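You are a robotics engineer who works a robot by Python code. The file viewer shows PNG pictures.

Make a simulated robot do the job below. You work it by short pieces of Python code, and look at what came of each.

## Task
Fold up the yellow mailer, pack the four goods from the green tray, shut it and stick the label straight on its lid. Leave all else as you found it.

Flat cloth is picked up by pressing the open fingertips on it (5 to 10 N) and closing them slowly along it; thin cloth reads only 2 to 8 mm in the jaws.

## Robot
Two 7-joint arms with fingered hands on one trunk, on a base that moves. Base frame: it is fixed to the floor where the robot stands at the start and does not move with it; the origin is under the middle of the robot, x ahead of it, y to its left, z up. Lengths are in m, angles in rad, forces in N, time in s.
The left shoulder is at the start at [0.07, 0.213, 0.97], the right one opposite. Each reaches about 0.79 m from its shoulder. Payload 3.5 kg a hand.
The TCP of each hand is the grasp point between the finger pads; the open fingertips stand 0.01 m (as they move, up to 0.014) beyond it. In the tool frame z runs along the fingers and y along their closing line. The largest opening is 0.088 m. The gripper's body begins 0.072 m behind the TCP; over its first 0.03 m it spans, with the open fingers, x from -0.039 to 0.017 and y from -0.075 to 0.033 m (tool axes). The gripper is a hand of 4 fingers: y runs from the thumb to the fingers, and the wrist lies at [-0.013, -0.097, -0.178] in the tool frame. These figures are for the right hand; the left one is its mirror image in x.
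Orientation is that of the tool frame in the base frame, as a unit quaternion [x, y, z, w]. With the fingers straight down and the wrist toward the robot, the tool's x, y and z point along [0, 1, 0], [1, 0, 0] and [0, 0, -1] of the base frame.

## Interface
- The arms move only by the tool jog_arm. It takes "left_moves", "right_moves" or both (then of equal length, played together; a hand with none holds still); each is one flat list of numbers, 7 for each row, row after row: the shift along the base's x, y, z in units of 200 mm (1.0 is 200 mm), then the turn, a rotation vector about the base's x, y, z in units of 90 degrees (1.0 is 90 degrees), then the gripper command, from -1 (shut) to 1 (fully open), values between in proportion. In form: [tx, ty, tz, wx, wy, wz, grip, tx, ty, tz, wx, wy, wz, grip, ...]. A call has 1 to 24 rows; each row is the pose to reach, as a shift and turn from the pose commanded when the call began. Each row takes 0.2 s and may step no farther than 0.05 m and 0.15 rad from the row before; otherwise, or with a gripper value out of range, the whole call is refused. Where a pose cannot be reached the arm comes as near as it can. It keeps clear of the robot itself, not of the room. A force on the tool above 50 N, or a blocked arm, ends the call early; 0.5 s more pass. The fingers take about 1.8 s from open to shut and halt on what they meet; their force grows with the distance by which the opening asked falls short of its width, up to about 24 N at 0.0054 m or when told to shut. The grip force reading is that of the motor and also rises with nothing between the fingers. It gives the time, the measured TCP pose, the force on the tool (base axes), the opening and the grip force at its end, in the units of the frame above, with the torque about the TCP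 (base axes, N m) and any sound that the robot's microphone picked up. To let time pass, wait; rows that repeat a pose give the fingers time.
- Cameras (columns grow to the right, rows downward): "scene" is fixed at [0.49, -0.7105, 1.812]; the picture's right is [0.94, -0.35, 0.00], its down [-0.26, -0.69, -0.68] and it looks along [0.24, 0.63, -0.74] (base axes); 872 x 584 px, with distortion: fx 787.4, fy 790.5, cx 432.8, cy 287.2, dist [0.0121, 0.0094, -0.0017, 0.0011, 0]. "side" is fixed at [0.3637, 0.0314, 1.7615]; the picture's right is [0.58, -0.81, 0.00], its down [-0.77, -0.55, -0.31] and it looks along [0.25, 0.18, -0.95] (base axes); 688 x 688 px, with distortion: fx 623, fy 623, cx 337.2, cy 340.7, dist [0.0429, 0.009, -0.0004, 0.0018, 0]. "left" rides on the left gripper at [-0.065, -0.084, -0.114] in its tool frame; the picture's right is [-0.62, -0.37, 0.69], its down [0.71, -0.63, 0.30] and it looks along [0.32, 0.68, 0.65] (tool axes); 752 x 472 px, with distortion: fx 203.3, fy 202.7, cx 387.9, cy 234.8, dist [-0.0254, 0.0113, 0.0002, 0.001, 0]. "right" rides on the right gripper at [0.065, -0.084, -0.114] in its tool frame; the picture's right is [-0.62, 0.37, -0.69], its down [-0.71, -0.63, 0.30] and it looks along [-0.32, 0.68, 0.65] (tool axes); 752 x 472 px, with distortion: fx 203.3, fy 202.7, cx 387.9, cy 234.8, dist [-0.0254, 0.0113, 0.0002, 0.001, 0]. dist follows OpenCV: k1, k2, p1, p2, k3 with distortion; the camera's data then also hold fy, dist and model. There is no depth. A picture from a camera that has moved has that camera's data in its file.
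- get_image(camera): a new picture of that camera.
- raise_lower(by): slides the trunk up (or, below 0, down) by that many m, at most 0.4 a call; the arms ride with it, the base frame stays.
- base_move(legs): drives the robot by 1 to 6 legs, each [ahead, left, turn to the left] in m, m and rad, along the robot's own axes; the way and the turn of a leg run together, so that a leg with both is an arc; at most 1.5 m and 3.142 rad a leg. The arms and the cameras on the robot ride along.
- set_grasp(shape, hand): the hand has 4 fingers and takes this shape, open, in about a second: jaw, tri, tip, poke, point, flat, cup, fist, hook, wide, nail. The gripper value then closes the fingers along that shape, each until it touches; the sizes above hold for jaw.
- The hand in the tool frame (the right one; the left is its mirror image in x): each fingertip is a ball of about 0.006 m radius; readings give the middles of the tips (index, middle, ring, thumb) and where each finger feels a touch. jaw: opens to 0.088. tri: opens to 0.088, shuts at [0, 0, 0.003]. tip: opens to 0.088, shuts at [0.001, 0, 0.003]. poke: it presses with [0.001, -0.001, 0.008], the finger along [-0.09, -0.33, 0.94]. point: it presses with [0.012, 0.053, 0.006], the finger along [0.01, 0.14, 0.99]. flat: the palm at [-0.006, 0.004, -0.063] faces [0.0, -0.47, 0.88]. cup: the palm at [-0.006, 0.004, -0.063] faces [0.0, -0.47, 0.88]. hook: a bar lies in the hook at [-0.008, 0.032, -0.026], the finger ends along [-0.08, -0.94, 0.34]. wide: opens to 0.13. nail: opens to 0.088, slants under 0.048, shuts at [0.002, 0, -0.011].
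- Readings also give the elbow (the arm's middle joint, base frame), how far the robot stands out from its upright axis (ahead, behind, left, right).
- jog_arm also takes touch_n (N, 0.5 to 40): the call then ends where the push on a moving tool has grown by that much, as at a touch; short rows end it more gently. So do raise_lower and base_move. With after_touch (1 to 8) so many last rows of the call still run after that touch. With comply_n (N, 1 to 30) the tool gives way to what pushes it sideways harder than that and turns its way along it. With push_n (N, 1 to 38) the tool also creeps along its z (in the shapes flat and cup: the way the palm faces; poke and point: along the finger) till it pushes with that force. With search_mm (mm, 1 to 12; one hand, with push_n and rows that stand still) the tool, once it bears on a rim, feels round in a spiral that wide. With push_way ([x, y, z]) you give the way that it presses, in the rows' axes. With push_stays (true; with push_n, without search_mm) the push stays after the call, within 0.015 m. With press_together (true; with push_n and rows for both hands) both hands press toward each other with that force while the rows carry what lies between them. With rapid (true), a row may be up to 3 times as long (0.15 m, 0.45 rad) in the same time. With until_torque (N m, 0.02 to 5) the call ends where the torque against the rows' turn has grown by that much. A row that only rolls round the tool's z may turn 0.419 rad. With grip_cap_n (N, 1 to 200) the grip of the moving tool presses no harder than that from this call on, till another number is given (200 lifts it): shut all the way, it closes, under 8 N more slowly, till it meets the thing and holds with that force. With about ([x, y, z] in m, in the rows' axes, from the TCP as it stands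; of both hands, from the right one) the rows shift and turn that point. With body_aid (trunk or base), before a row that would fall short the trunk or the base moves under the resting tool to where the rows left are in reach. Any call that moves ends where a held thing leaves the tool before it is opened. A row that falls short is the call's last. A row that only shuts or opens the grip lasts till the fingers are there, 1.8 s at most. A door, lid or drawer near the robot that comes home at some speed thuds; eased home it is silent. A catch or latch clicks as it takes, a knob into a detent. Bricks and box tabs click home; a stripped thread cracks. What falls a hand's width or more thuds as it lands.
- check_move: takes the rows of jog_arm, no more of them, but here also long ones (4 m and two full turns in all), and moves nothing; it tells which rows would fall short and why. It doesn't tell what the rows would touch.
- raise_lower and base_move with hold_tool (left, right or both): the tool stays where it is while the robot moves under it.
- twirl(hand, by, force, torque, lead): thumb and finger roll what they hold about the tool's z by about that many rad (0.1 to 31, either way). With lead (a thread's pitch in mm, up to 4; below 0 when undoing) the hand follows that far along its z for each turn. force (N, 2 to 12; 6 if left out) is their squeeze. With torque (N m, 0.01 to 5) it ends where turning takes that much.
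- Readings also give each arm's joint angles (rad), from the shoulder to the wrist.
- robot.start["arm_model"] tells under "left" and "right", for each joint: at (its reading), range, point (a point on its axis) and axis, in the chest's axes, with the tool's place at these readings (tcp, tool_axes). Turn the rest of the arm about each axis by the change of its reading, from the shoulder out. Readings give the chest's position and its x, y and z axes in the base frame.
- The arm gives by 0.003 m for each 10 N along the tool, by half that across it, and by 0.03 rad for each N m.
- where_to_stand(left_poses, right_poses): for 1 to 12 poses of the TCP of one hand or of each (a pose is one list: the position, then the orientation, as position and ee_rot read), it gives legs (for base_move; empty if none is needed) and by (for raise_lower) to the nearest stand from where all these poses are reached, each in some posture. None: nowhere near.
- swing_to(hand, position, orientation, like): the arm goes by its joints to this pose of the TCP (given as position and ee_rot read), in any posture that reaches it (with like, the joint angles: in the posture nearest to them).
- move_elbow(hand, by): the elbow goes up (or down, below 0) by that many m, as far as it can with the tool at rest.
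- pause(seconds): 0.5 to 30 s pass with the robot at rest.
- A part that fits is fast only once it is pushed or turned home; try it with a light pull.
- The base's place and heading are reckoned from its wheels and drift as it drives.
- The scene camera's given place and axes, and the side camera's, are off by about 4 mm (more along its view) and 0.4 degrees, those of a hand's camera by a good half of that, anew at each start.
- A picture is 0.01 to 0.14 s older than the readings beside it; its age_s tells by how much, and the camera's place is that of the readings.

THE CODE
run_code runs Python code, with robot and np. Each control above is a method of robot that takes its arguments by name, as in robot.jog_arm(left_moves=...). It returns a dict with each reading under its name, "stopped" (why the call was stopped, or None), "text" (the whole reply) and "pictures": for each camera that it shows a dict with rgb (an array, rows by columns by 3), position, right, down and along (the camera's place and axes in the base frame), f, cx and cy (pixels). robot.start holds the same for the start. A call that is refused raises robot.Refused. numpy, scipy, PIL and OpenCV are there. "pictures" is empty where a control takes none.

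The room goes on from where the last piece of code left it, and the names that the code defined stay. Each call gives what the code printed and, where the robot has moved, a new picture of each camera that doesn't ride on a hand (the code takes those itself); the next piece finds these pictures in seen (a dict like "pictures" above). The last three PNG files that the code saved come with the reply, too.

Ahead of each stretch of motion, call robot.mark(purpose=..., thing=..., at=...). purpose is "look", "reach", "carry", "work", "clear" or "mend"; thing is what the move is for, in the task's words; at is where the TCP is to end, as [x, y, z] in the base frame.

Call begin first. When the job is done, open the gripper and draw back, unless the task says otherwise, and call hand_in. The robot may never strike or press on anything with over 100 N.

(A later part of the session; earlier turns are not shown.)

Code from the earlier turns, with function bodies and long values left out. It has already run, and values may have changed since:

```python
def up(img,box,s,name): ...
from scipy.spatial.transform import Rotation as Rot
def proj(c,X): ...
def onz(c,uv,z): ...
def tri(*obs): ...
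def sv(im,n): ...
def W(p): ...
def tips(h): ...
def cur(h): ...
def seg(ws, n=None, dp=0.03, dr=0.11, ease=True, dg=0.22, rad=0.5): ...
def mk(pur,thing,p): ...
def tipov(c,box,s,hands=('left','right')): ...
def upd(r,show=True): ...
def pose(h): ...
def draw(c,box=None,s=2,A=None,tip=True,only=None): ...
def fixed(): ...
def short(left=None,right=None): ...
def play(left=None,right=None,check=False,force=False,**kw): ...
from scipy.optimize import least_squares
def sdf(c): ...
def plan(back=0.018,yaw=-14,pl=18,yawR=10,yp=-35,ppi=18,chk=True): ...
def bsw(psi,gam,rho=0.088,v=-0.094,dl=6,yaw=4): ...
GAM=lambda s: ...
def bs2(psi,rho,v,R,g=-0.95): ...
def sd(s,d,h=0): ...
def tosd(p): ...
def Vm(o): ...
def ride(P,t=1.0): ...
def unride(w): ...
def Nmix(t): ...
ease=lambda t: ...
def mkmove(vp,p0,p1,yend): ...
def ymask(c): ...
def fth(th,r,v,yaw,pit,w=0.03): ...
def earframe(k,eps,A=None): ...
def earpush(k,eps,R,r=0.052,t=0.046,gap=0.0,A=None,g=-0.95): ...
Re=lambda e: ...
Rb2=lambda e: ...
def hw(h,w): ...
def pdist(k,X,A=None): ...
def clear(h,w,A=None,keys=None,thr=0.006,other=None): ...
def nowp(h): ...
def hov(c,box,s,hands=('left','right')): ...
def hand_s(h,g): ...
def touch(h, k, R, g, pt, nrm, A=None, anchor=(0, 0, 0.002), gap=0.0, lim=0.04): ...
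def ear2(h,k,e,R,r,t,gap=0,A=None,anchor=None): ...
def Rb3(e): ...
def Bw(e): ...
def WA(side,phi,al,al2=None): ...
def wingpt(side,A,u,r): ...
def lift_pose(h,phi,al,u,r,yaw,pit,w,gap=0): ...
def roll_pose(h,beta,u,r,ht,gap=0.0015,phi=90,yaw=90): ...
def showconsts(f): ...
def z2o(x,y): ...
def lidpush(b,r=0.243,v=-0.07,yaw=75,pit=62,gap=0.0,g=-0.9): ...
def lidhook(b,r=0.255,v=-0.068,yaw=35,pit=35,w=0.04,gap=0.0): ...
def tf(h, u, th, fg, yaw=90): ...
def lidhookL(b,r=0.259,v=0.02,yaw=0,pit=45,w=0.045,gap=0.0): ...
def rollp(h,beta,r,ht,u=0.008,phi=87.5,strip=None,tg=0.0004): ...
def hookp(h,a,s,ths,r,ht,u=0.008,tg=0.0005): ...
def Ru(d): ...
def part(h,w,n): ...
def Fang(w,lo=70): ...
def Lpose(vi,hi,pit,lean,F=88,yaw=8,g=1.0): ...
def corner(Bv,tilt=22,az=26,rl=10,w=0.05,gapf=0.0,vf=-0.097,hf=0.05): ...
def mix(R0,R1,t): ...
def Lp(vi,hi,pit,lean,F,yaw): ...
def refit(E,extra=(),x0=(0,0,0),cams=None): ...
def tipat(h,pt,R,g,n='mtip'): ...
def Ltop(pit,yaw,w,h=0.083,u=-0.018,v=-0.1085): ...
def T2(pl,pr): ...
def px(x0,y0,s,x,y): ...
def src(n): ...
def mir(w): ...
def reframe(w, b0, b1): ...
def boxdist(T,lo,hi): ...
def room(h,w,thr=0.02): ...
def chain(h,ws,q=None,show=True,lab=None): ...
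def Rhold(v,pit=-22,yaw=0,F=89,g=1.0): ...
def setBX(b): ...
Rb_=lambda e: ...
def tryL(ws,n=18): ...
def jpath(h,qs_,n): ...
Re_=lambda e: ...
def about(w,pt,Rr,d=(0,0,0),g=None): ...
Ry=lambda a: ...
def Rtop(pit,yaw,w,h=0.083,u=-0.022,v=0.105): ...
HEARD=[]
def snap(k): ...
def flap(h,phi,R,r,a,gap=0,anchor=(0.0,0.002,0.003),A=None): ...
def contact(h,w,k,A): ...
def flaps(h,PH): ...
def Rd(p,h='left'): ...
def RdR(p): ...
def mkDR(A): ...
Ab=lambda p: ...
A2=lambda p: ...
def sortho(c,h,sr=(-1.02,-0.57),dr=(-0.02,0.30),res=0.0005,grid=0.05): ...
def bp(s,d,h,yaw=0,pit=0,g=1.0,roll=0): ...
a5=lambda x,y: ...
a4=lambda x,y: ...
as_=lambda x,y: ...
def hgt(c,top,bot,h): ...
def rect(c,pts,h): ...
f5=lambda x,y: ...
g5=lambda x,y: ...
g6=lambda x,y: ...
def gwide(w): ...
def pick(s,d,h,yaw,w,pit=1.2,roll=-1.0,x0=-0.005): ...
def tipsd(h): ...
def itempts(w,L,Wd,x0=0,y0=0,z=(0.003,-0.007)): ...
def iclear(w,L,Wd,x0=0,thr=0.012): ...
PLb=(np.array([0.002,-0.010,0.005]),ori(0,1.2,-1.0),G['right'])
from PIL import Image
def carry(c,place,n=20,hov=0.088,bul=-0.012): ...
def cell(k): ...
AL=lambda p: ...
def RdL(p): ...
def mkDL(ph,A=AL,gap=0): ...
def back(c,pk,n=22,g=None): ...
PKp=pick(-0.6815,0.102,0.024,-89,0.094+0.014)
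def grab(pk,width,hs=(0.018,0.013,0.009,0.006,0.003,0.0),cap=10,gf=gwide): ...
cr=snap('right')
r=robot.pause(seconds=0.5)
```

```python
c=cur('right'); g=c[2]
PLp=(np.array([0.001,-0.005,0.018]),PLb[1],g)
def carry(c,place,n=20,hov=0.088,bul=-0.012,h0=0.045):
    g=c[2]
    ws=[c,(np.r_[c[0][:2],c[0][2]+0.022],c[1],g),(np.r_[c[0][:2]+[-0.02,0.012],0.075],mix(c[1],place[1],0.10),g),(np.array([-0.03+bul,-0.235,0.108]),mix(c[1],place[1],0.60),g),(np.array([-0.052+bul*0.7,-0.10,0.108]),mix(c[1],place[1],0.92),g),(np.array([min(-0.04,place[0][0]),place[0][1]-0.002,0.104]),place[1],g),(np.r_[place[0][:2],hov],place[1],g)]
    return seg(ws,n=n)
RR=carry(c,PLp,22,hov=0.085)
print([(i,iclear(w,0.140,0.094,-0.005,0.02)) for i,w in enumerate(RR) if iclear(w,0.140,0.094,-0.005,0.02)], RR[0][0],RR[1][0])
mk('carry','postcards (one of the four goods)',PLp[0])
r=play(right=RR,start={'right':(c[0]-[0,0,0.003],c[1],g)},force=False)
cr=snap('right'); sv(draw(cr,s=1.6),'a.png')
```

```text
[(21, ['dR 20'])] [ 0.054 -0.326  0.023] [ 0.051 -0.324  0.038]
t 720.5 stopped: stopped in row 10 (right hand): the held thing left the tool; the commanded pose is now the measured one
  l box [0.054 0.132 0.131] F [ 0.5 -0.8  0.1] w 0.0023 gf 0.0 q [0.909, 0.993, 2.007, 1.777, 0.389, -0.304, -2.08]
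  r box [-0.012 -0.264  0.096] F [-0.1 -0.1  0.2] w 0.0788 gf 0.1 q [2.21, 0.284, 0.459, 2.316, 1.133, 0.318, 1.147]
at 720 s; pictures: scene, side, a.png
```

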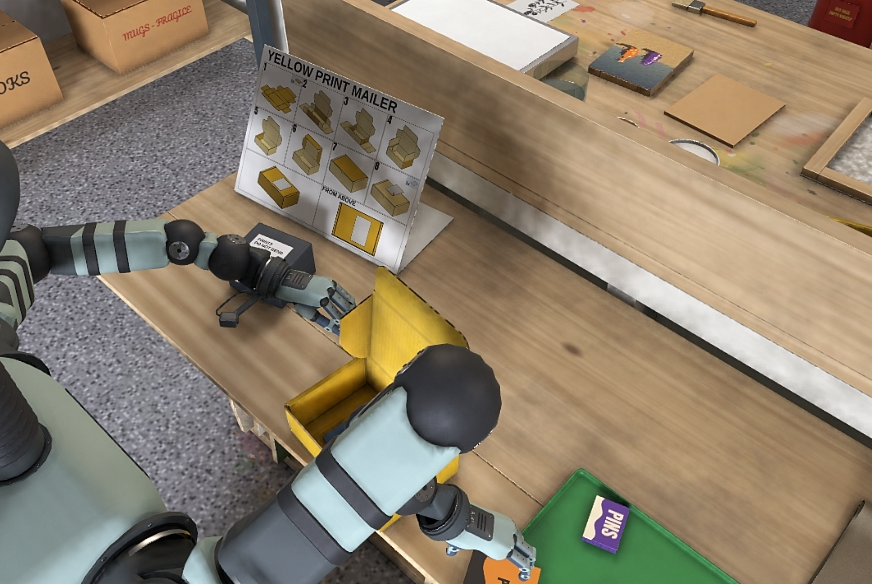

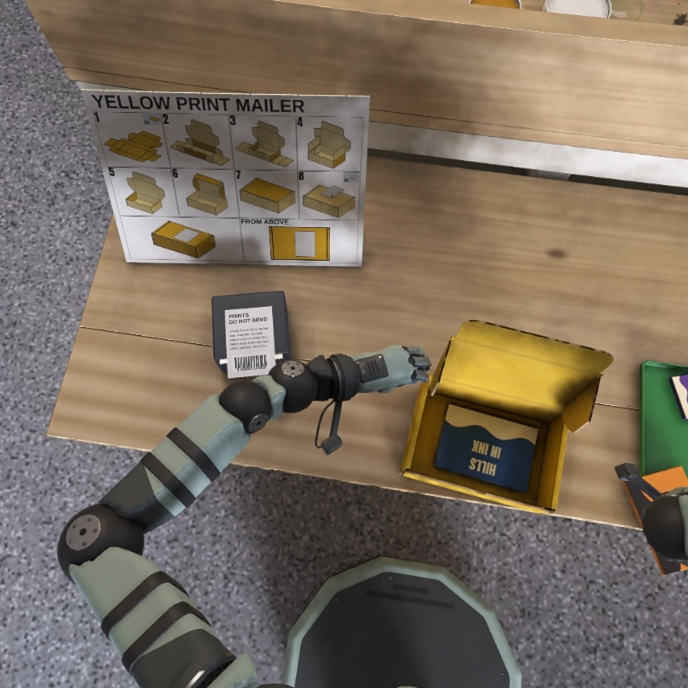

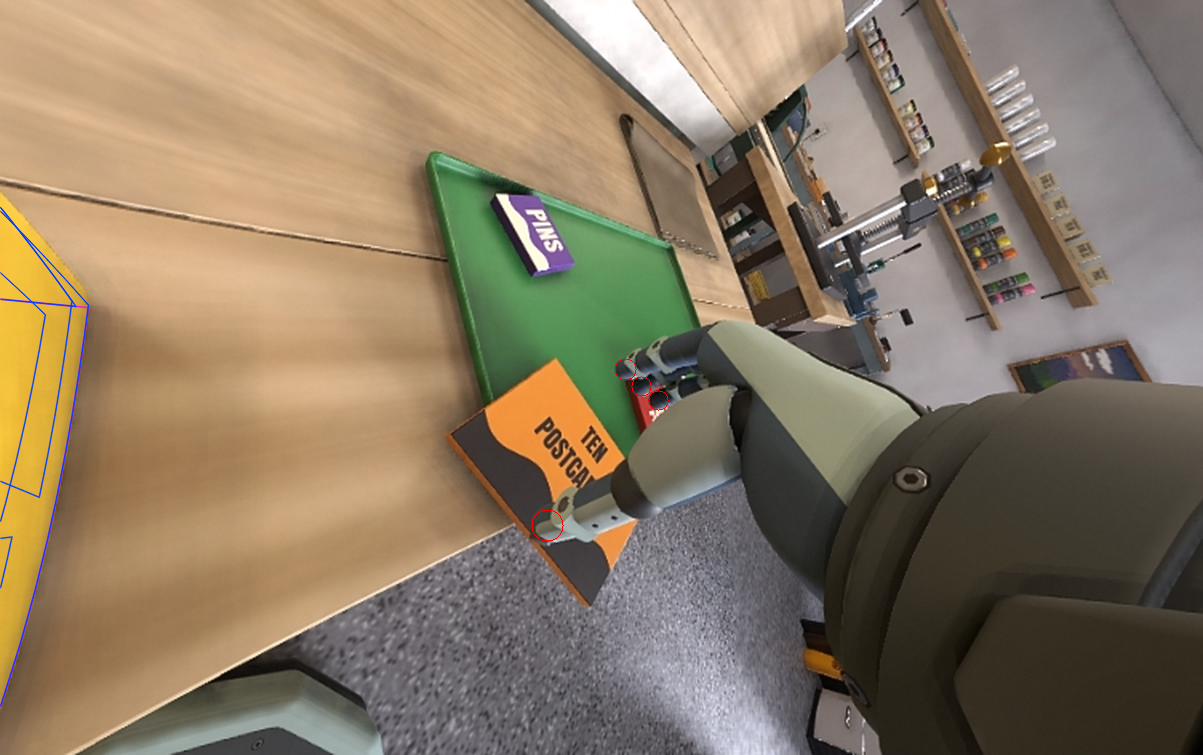

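```python
cs=fixed(); cr=snap('right'); print(HEARD[-3:])
up(cr['rgb'],(260,200,440,400),5,'a.png'); up(cs['side']['rgb'],(600,440,688,600),6,'b.png')
sv(sortho(cr,0.02,sr=(-0.80,-0.54),dr=(-0.10,0.14),res=0.0003,grid=0.02),'c.png')
```

```text
[]
at 720 s; pictures: a.png, b.png, c.png
```

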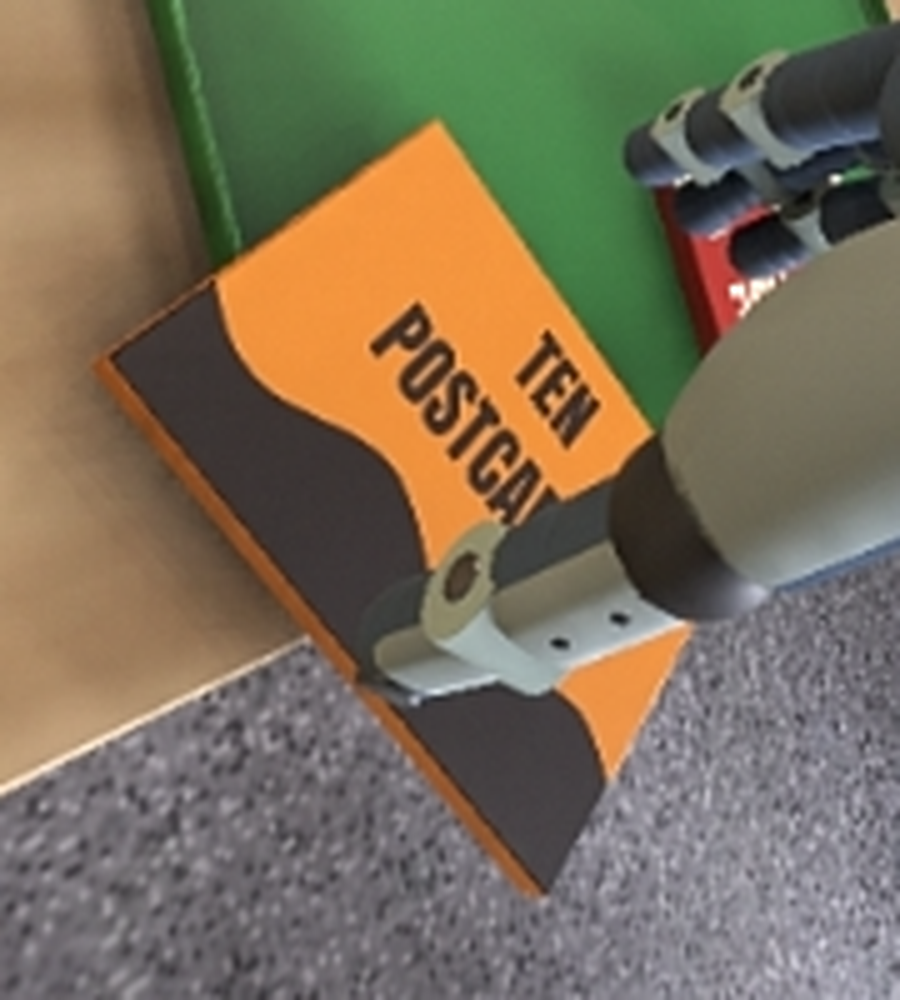

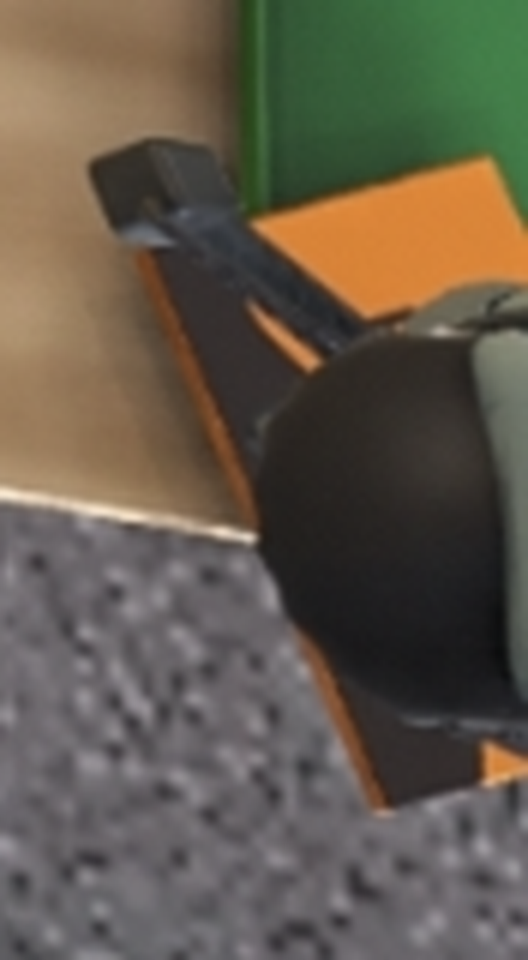

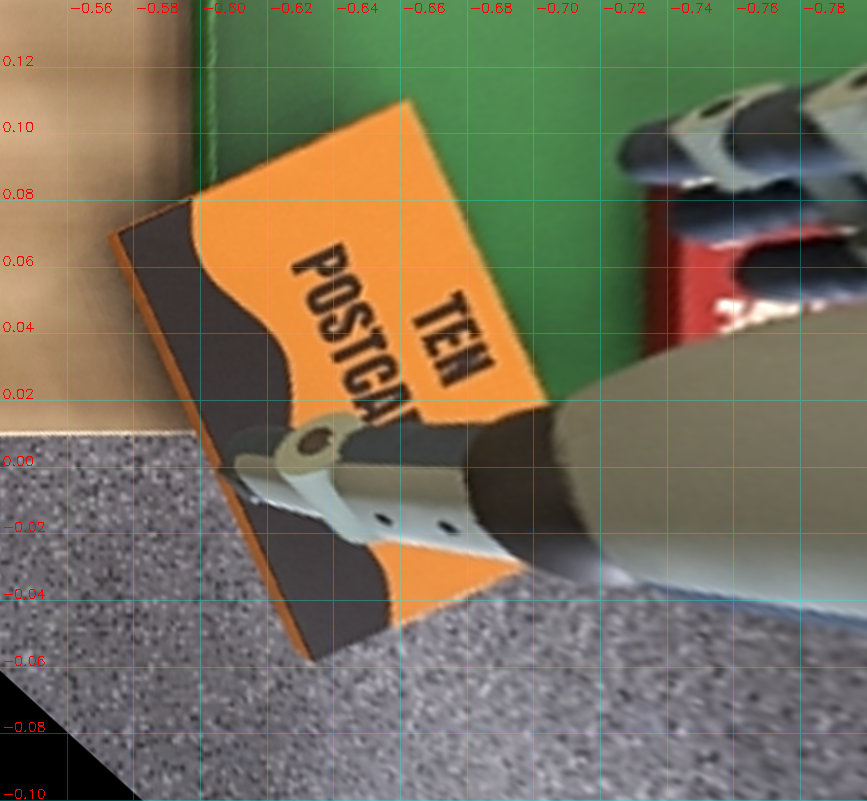

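```python
src('tri'); src('px'); src('onz')
pr=lambda x,y:px(260,200,5,x,y); ps=lambda x,y:px(600,440,6,x,y)
for nm,a,b in(('nearL',pr(547,890),ps(388,808)),('farR',pr(438,121),ps(489,156))):
    try:
        X=tri([cr,cs['side']],[a,b]); print(nm,X); X=X[0] if isinstance(X,tuple) else X; print(np.round(tosd(X),4))
    except Exception as e: print('err',e)
for h in(0.019,0.021,0.023):
    Pq=[np.array(tosd(onz(cr,pr(*q),0.7382+h)))[:2] for q in((547,890),(108,357),(438,121))]
    print(h,np.round(Pq,4).tolist(),np.linalg.norm(Pq[0]-Pq[1]).round(4),np.linalg.norm(Pq[2]-Pq[1]).round(4),((Pq[0]+Pq[2])/2).round(4),np.degrees(np.arctan2(*(Pq[1]-Pq[0]))).round(1),np.degrees(np.arctan2(*(Pq[2]-Pq[1]))).round(1))
up(cs['scene']['rgb'],(450,530,560,584),8,'a.png')
```

```text
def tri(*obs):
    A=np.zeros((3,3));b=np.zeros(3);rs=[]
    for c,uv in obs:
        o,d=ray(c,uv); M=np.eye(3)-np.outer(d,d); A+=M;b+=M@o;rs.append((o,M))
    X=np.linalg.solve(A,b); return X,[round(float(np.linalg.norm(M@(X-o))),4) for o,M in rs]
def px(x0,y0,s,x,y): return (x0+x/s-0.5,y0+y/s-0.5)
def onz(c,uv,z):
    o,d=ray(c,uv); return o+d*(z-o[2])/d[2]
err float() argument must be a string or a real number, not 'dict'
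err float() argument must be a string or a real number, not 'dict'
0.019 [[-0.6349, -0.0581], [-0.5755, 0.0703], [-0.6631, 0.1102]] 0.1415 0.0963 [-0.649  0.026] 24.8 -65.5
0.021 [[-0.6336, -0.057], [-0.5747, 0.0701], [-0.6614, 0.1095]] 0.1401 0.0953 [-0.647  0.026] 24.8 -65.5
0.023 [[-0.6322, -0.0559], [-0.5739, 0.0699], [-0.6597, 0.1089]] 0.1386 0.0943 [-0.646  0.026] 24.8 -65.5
at 720 s; pictures: a.png
```

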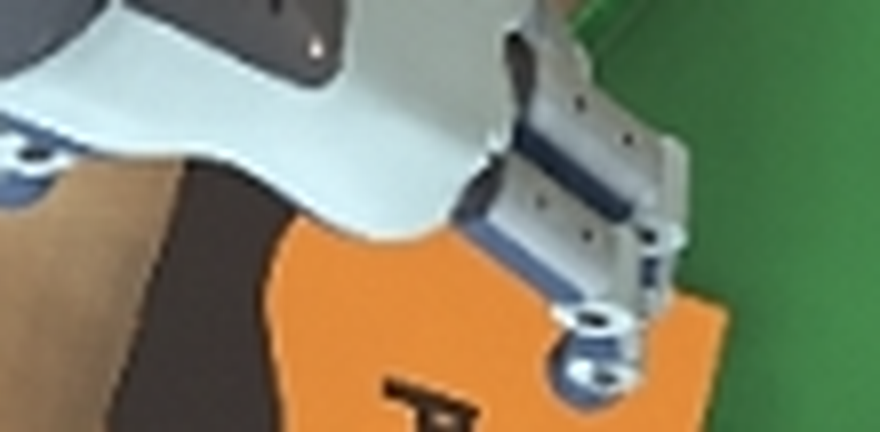

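```python
pc=lambda x,y:px(450,530,8,x,y)
for nm,obs in(('nearL',[(cr,pr(547,890)),(cs['side'],ps(388,808))]),('farR',[(cr,pr(438,121)),(cs['side'],ps(489,156)),(cs['scene'],pc(728,312))]),('farR2',[(cr,pr(438,121)),(cs['scene'],pc(728,312))])):
    X,e=tri(*obs); print(nm,np.round(tosd(X),4),e)
print(np.round(tosd(cr['position']),3))
# thickness from the far-left corner's bottom
T=onz(cr,pr(108,357),0.7382+0.021)
for t in(0.006,0.008,0.010): print(t,((proj(cr,T-[0,0,t])[0]+.5-[260,200])*5).round(0))
T=onz(cr,pr(547,890),0.7382+0.021)
for t in(0.006,0.008,0.010): print(t,((proj(cr,T-[0,0,t])[0]+.5-[260,200])*5).round(0))
print(cur('right'),tips('right'))
```

```text
nearL [-0.635 -0.059  0.018] [0.0009, 0.0009]
farR [-0.661  0.107  0.021] [0.002, 0.001, 0.0011]
farR2 [-0.661  0.108  0.021] [0.0015, 0.0015]
[-0.503  0.05   0.211]
0.006 [ 96. 363.]
0.008 [ 92. 365.]
0.01 [ 88. 367.]
0.006 [528. 886.]
0.008 [522. 884.]
0.01 [516. 883.]
(array([-0.012, -0.264,  0.096]), array([[ 0.75 ,  0.662, -0.002],
       [ 0.662, -0.75 , -0.024],
       [-0.017,  0.017, -1.   ]]), 0.24615384615384617) [[ 0.023 -0.295  0.095]
 [ 0.012 -0.306  0.095]
 [ 0.002 -0.315  0.098]
 [-0.042 -0.229  0.093]]
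at 720 s; pictures: none, as the robot has not moved
```

```python
PK2=pick(-0.6478,0.0255,0.0145,-65.3,0.116,pit=1.2,roll=-3.0,x0=-0.009)
c=cur('right'); hv=(np.r_[PK2[0][:2],0.034],PK2[1],PK2[2])
RR=seg([c,(np.r_[PK2[0][:2],0.066],PK2[1],PK2[2]),hv],n=9)
print(short(right=RR))
mk('mend','postcards (slipped onto the tray rim)',PK2[0])
r=play(right=RR)
cr=snap('right'); sv(tipov(cr,(0,0,752,472),1.6),'a.png')
sv(sortho(cr,0.02,sr=(-0.80,-0.54),dr=(-0.10,0.14),res=0.0003,grid=0.02),'c.png')
print([np.round(tosd(W(t)),4) for t in tips('right')])
```

```text
None
t 722.8 stopped: None
  l box [0.054 0.132 0.132] F [-0.4  0.1 -0.2] w 0.0023 gf 0.1 q [0.909, 0.993, 2.007, 1.778, 0.389, -0.302, -2.08]
  r box [-0.022 -0.297  0.034] F [ 0.9 -0.5  0.4] w 0.1087 gf 0.1 q [1.995, 0.274, 0.375, 2.164, 1.112, 0.337, 1.26]
[array([-0.7  ,  0.063,  0.039]), array([-0.706,  0.052,  0.04 ]), array([-0.711,  0.039,  0.044]), array([-0.585,  0.006,  0.04 ])]
at 725 s; pictures: scene, side, a.png, c.png
```

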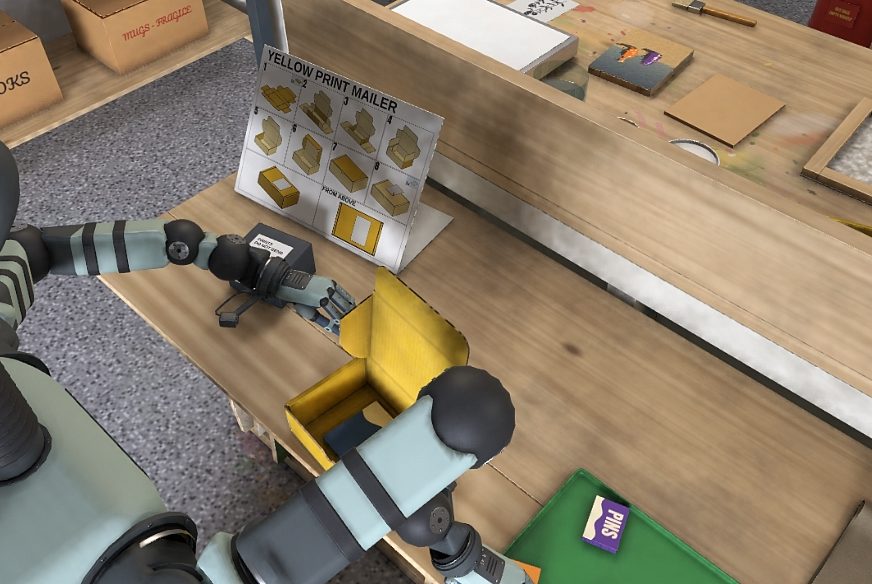

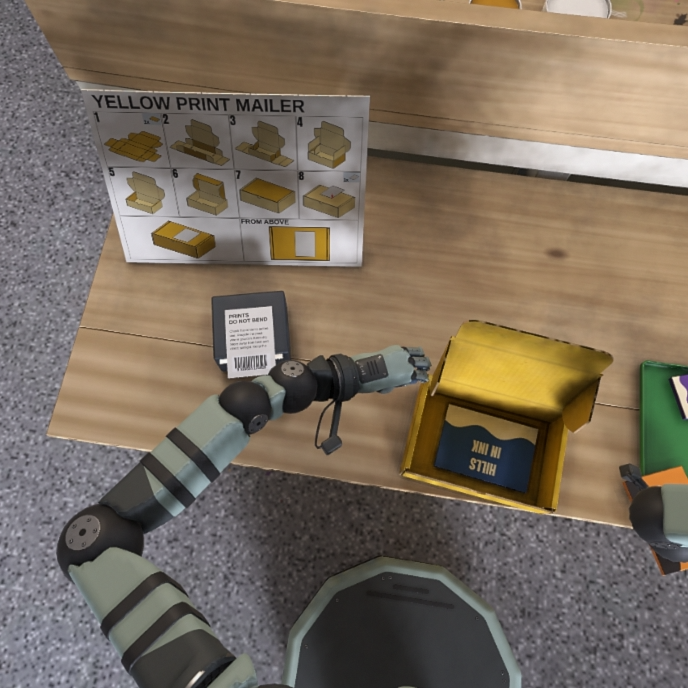

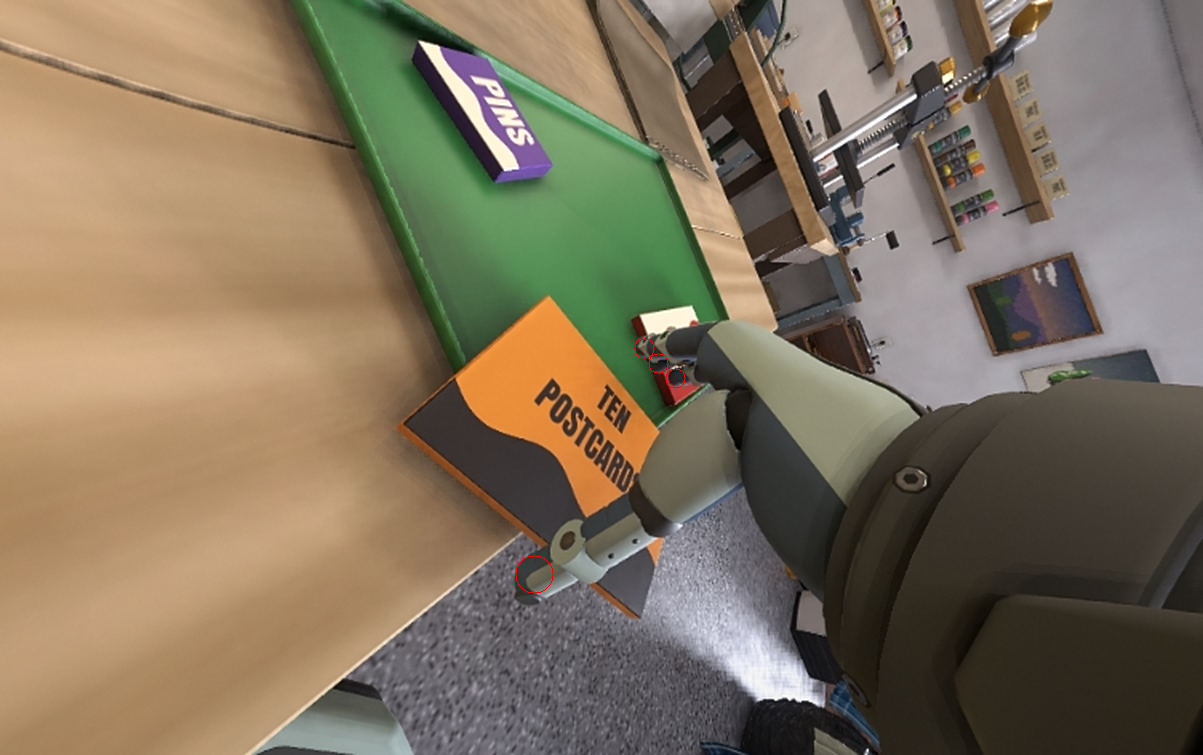

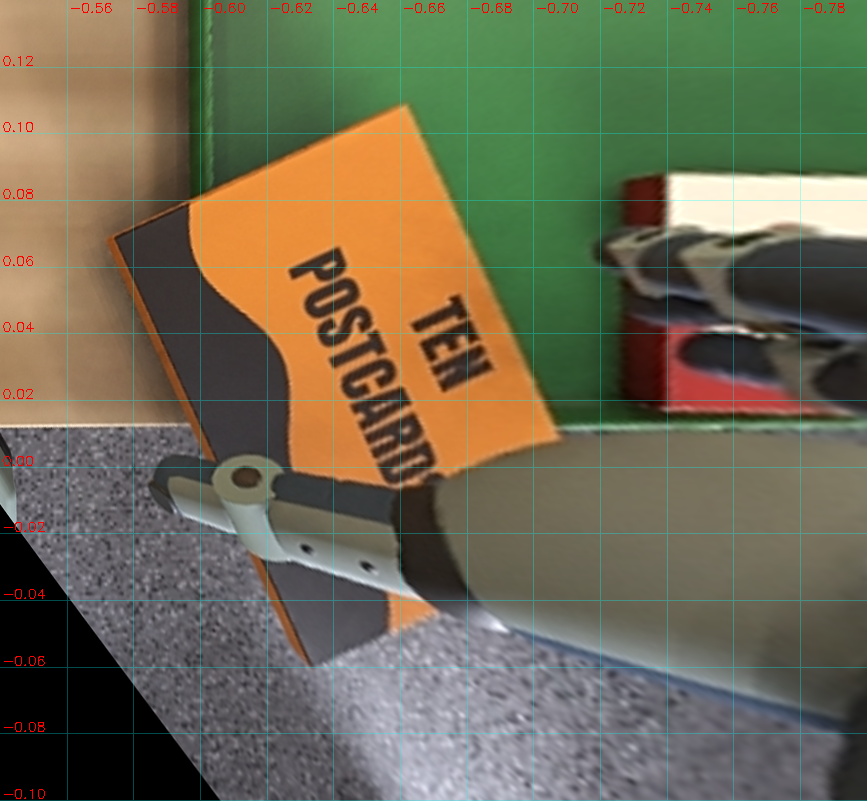

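```python
PK2=pick(-0.6472,0.0248,0.0142,-65.3,0.116,pit=1.0,roll=2.0,x0=-0.009)
c=cur('right'); RR=seg([c,(PK2[0],PK2[1],gwide(0.112))],n=5)
r=play(right=RR,touch_n=2.5)
print([np.round(tosd(W(t)),4) for t in tips('right')])
if not r['stopped']:
    g=gwide(0.080)
    r=play(right=[(PK2[0],PK2[1],g)]*6,grip_cap_n=9,start={'right':PK2})
    print([np.round(tosd(W(t)),4) for t in tips('right')])
cr=snap('right'); sv(tipov(cr,(0,0,752,472),1.6),'a.png')
```

```text
t 728.5 stopped: None
  l box [0.054 0.132 0.132] F [-0.6 -0.6  0.5] w 0.0023 gf 0.1 q [0.909, 0.993, 2.007, 1.777, 0.389, -0.304, -2.08]
  r box [-0.022 -0.295  0.014] F [0.2 0.3 0.2] w 0.1124 gf 0.0 q [1.93, 0.281, 0.353, 2.162, 1.084, 0.466, 1.332]
[array([-0.697,  0.062,  0.02 ]), array([-0.704,  0.051,  0.02 ]), array([-0.71 ,  0.038,  0.023]), array([-0.587,  0.006,  0.018])]
t 730.8 stopped: None
  l box [0.054 0.133 0.132] F [ 0.2 -1.1  0.6] w 0.0023 gf 0.1 q [0.909, 0.993, 2.007, 1.777, 0.389, -0.304, -2.08]
  r box [-0.022 -0.296  0.017] F [-1.2  0.2  4.8] w 0.0904 gf 9.1 q [1.934, 0.279, 0.354, 2.164, 1.087, 0.464, 1.335]
  | left_mean force: [-0.07, 0.2, -0.19]
  | right_mean force: [-0.59, 0.17, 3.02]
  | right_touch: [[0.0051, 0.0465, -0.0035], [-0.0085, 0.0457, 0.0022], [-0.0228, 0.0456, -0.0022], [0.0004, -0.0488, -0.008]]
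[array([-0.689,  0.059,  0.018]), array([-0.693,  0.046,  0.016]), array([-0.699,  0.034,  0.018]), array([-0.593,  0.009,  0.017])]
at 731 s; pictures: scene, side, a.png
```

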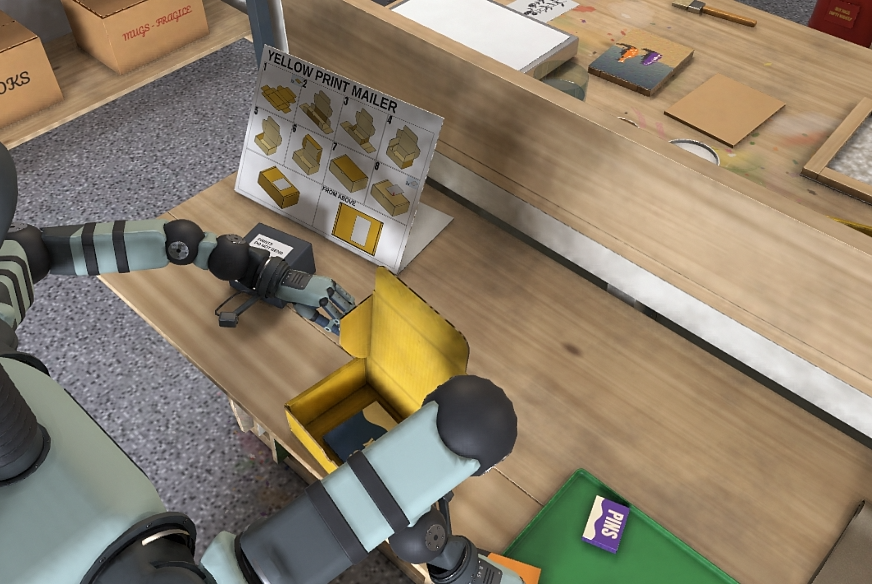

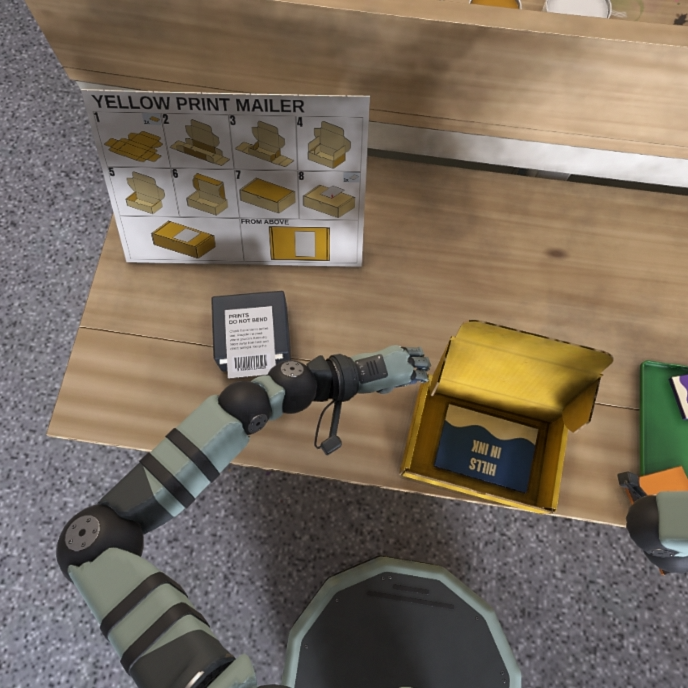

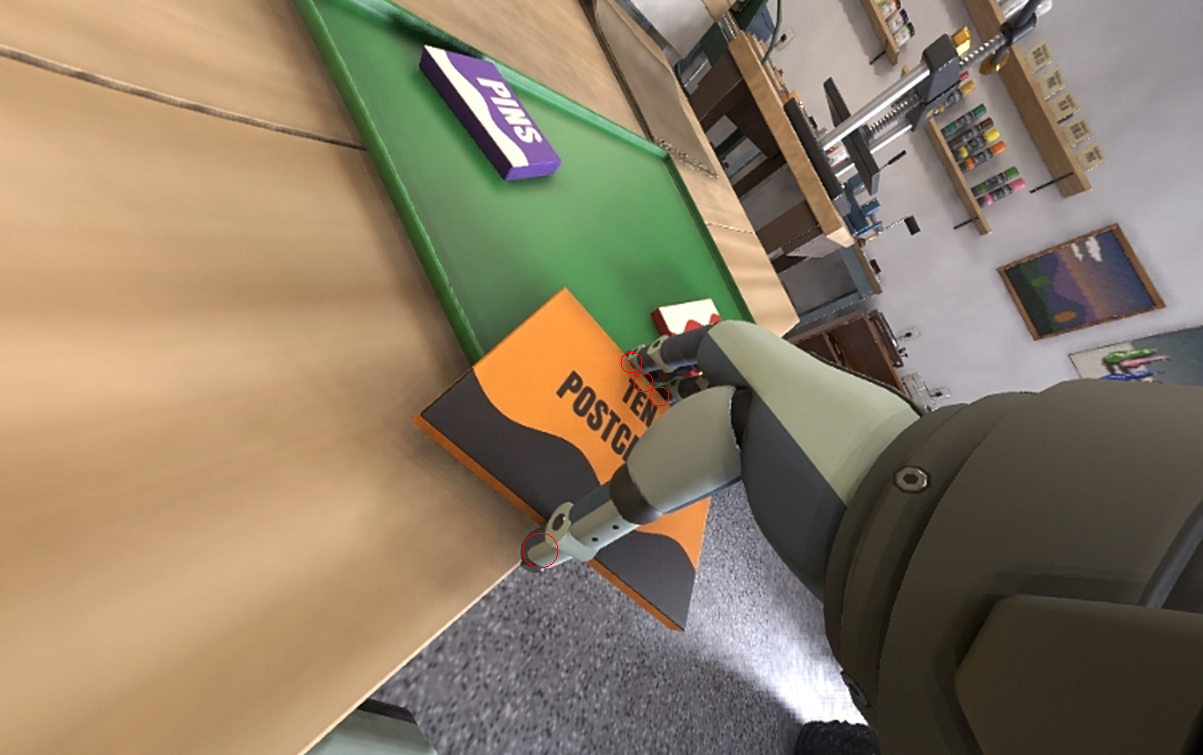

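```python
def corner_crop(c,pts,r=14,s=10):
    ims=[np.array(Image.fromarray(c['rgb']).crop((x-r,y-r,x+r,y+r)).resize((2*r*s,2*r*s),Image.LANCZOS)) for x,y in pts]
    return np.hstack(ims)
PT=[(263,261),(354,180),(427,393),(338,340)]
sv(corner_crop(cr,PT),'a.png'); up(cr['rgb'],(300,200,440,380),6,'b.png')
```

```text
at 731 s; pictures: a.png, b.png
```

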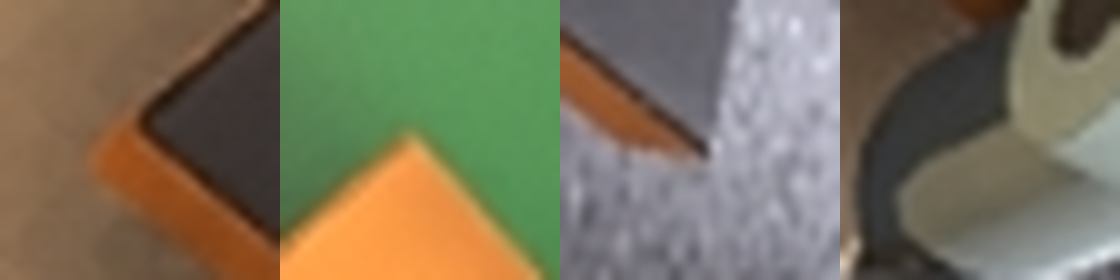

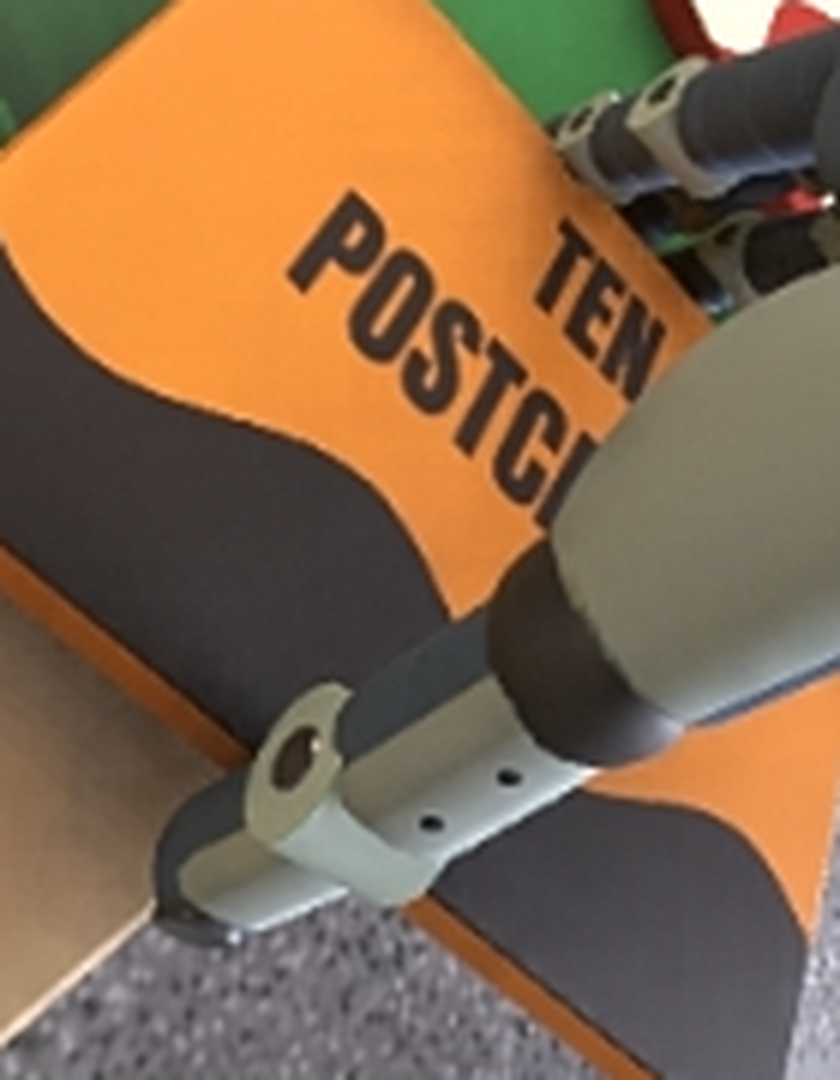

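```python
def cpx(i,x,y,pts,r=14,s=10): return (pts[i][0]-r+(x-i*2*r*s)/s-0.5,pts[i][1]-r+y/s-0.5)
obs=[cpx(0,136,122,PT),cpx(1,412,132,PT),cpx(2,710,162,PT)]; obsb=[cpx(0,86,162,PT),cpx(2,622,150,PT)]
p_,R_=pose('right')
def fitpack(L=0.1405,Wd=0.0955):
    def mod(x):
        R=Rot.from_rotvec(x[3:6]).as_matrix(); Q=np.array([[L/2,-Wd/2,0],[L/2,Wd/2,0],[-L/2,-Wd/2,0],[L/2,-Wd/2,x[6]],[-L/2,-Wd/2,x[6]]])@R.T+x[:3]
        return Q
    f=lambda x:(proj(cr,p_+mod(x)@R_.T)-np.array(obs+obsb)).ravel()
    s=least_squares(f,[-0.009,0,-0.004,0,0,0,0.008],x_scale=0.01); print(s.x[:3].round(4),np.degrees(s.x[3:6]).round(1),s.x[6].round(4),np.abs(s.fun).max().round(2)); print([np.round(tosd(p_+R_@q),4).tolist() for q in mod(s.x)])
fitpack(); fitpack(0.139,0.094)
```

```text
[-0.009 -0.001 -0.006] [ 3.4 -0.8  0.6] 0.0077 0.15
[[-0.5731, 0.069, 0.0264], [-0.6601, 0.1083, 0.0228], [-0.6309, -0.059, 0.0237], [-0.5728, 0.069, 0.0187], [-0.6305, -0.059, 0.016]]
[-0.008 -0.002 -0.008] [ 3.2 -0.8  0.6] 0.0076 0.17
[[-0.5727, 0.0688, 0.0276], [-0.6583, 0.1075, 0.0244], [-0.6299, -0.0579, 0.0249], [-0.5724, 0.0688, 0.02], [-0.6296, -0.0578, 0.0173]]
at 731 s; pictures: none, as the robot has not moved
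```

```python
c=cur('right'); g=gwide(0.080); st=(PK2[0],PK2[1],g)
w1=(PK2[0]+[0.004,0.002,0.02],PK2[1],g); w2=(PK2[0]+[0.022,0.018,0.045],mix(PK2[1],PLb[1],0.12),g)
RR=seg([(c[0],PK2[1],g),w1,w2],n=8)
mk('carry','postcards (one of the four goods)',PLp[0])
r=play(right=RR,start={'right':st})
cr=snap('right'); sv(corner_crop(cr,PT),'a.png')
```

```text
t 732.1 stopped: stopped in row 5 (right hand): the held thing left the tool; the commanded pose is now the measured one
  l box [0.054 0.132 0.131] F [ 0.2  0.2 -0.1] w 0.0023 gf 0.3 q [0.909, 0.993, 2.007, 1.777, 0.389, -0.304, -2.08]
  r box [-0.014 -0.291  0.037] F [ 0.2 -0.2  0.1] w 0.0795 gf 0.1 q [2.009, 0.284, 0.367, 2.192, 1.089, 0.419, 1.3]
at 732 s; pictures: scene, side, a.png
```

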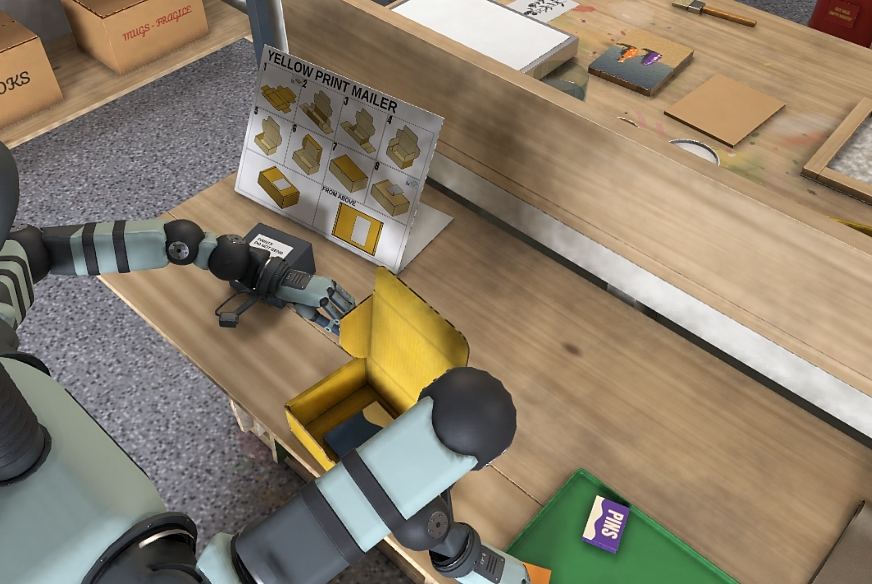

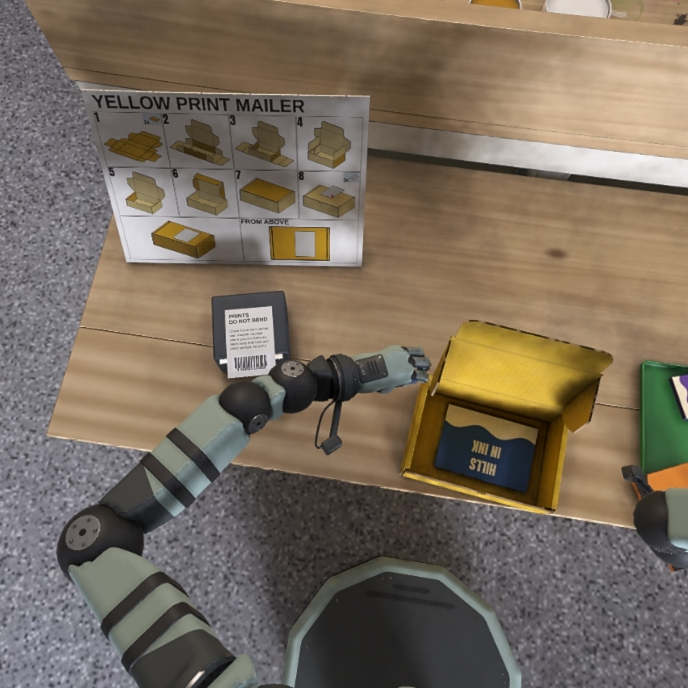

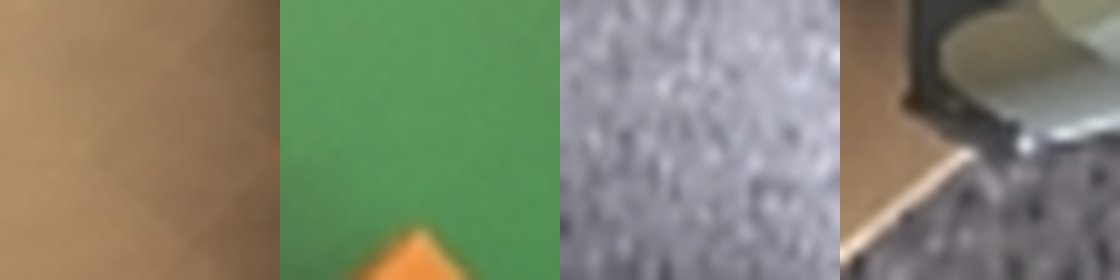

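```python
cs=fixed(); cr=snap('right')
sv(tipov(cr,(0,0,752,472),1.6),'a.png')
sv(sortho(cr,0.02,sr=(-0.80,-0.54),dr=(-0.10,0.14),res=0.0003,grid=0.02),'c.png'); up(cr['rgb'],(300,180,460,380),5,'b.png')
src('hand_s'); src('tips')
```

```text
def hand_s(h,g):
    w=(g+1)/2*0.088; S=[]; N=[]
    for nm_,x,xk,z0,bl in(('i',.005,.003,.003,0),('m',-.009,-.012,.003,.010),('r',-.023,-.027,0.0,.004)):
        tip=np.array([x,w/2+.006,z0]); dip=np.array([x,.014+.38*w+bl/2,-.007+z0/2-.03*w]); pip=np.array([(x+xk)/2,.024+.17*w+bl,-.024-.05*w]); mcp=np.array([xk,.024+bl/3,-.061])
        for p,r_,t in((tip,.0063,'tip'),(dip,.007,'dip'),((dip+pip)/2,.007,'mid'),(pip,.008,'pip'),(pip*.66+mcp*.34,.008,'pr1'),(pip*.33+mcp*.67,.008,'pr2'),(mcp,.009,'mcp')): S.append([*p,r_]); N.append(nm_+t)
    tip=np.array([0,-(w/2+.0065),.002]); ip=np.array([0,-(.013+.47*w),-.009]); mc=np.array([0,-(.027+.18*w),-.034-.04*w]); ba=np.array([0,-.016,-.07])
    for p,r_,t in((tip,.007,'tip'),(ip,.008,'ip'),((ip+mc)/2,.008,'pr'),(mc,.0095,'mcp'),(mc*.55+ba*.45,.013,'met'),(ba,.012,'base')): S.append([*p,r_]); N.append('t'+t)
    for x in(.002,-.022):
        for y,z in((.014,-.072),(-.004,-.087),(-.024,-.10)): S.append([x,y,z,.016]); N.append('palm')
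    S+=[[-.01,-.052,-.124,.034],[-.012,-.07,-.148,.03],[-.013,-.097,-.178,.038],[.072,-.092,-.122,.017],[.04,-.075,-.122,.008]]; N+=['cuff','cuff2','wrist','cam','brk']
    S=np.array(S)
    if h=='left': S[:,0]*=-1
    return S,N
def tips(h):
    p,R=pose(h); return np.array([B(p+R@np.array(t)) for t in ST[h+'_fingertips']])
at 732 s; pictures: a.png, c.png, b.png
```

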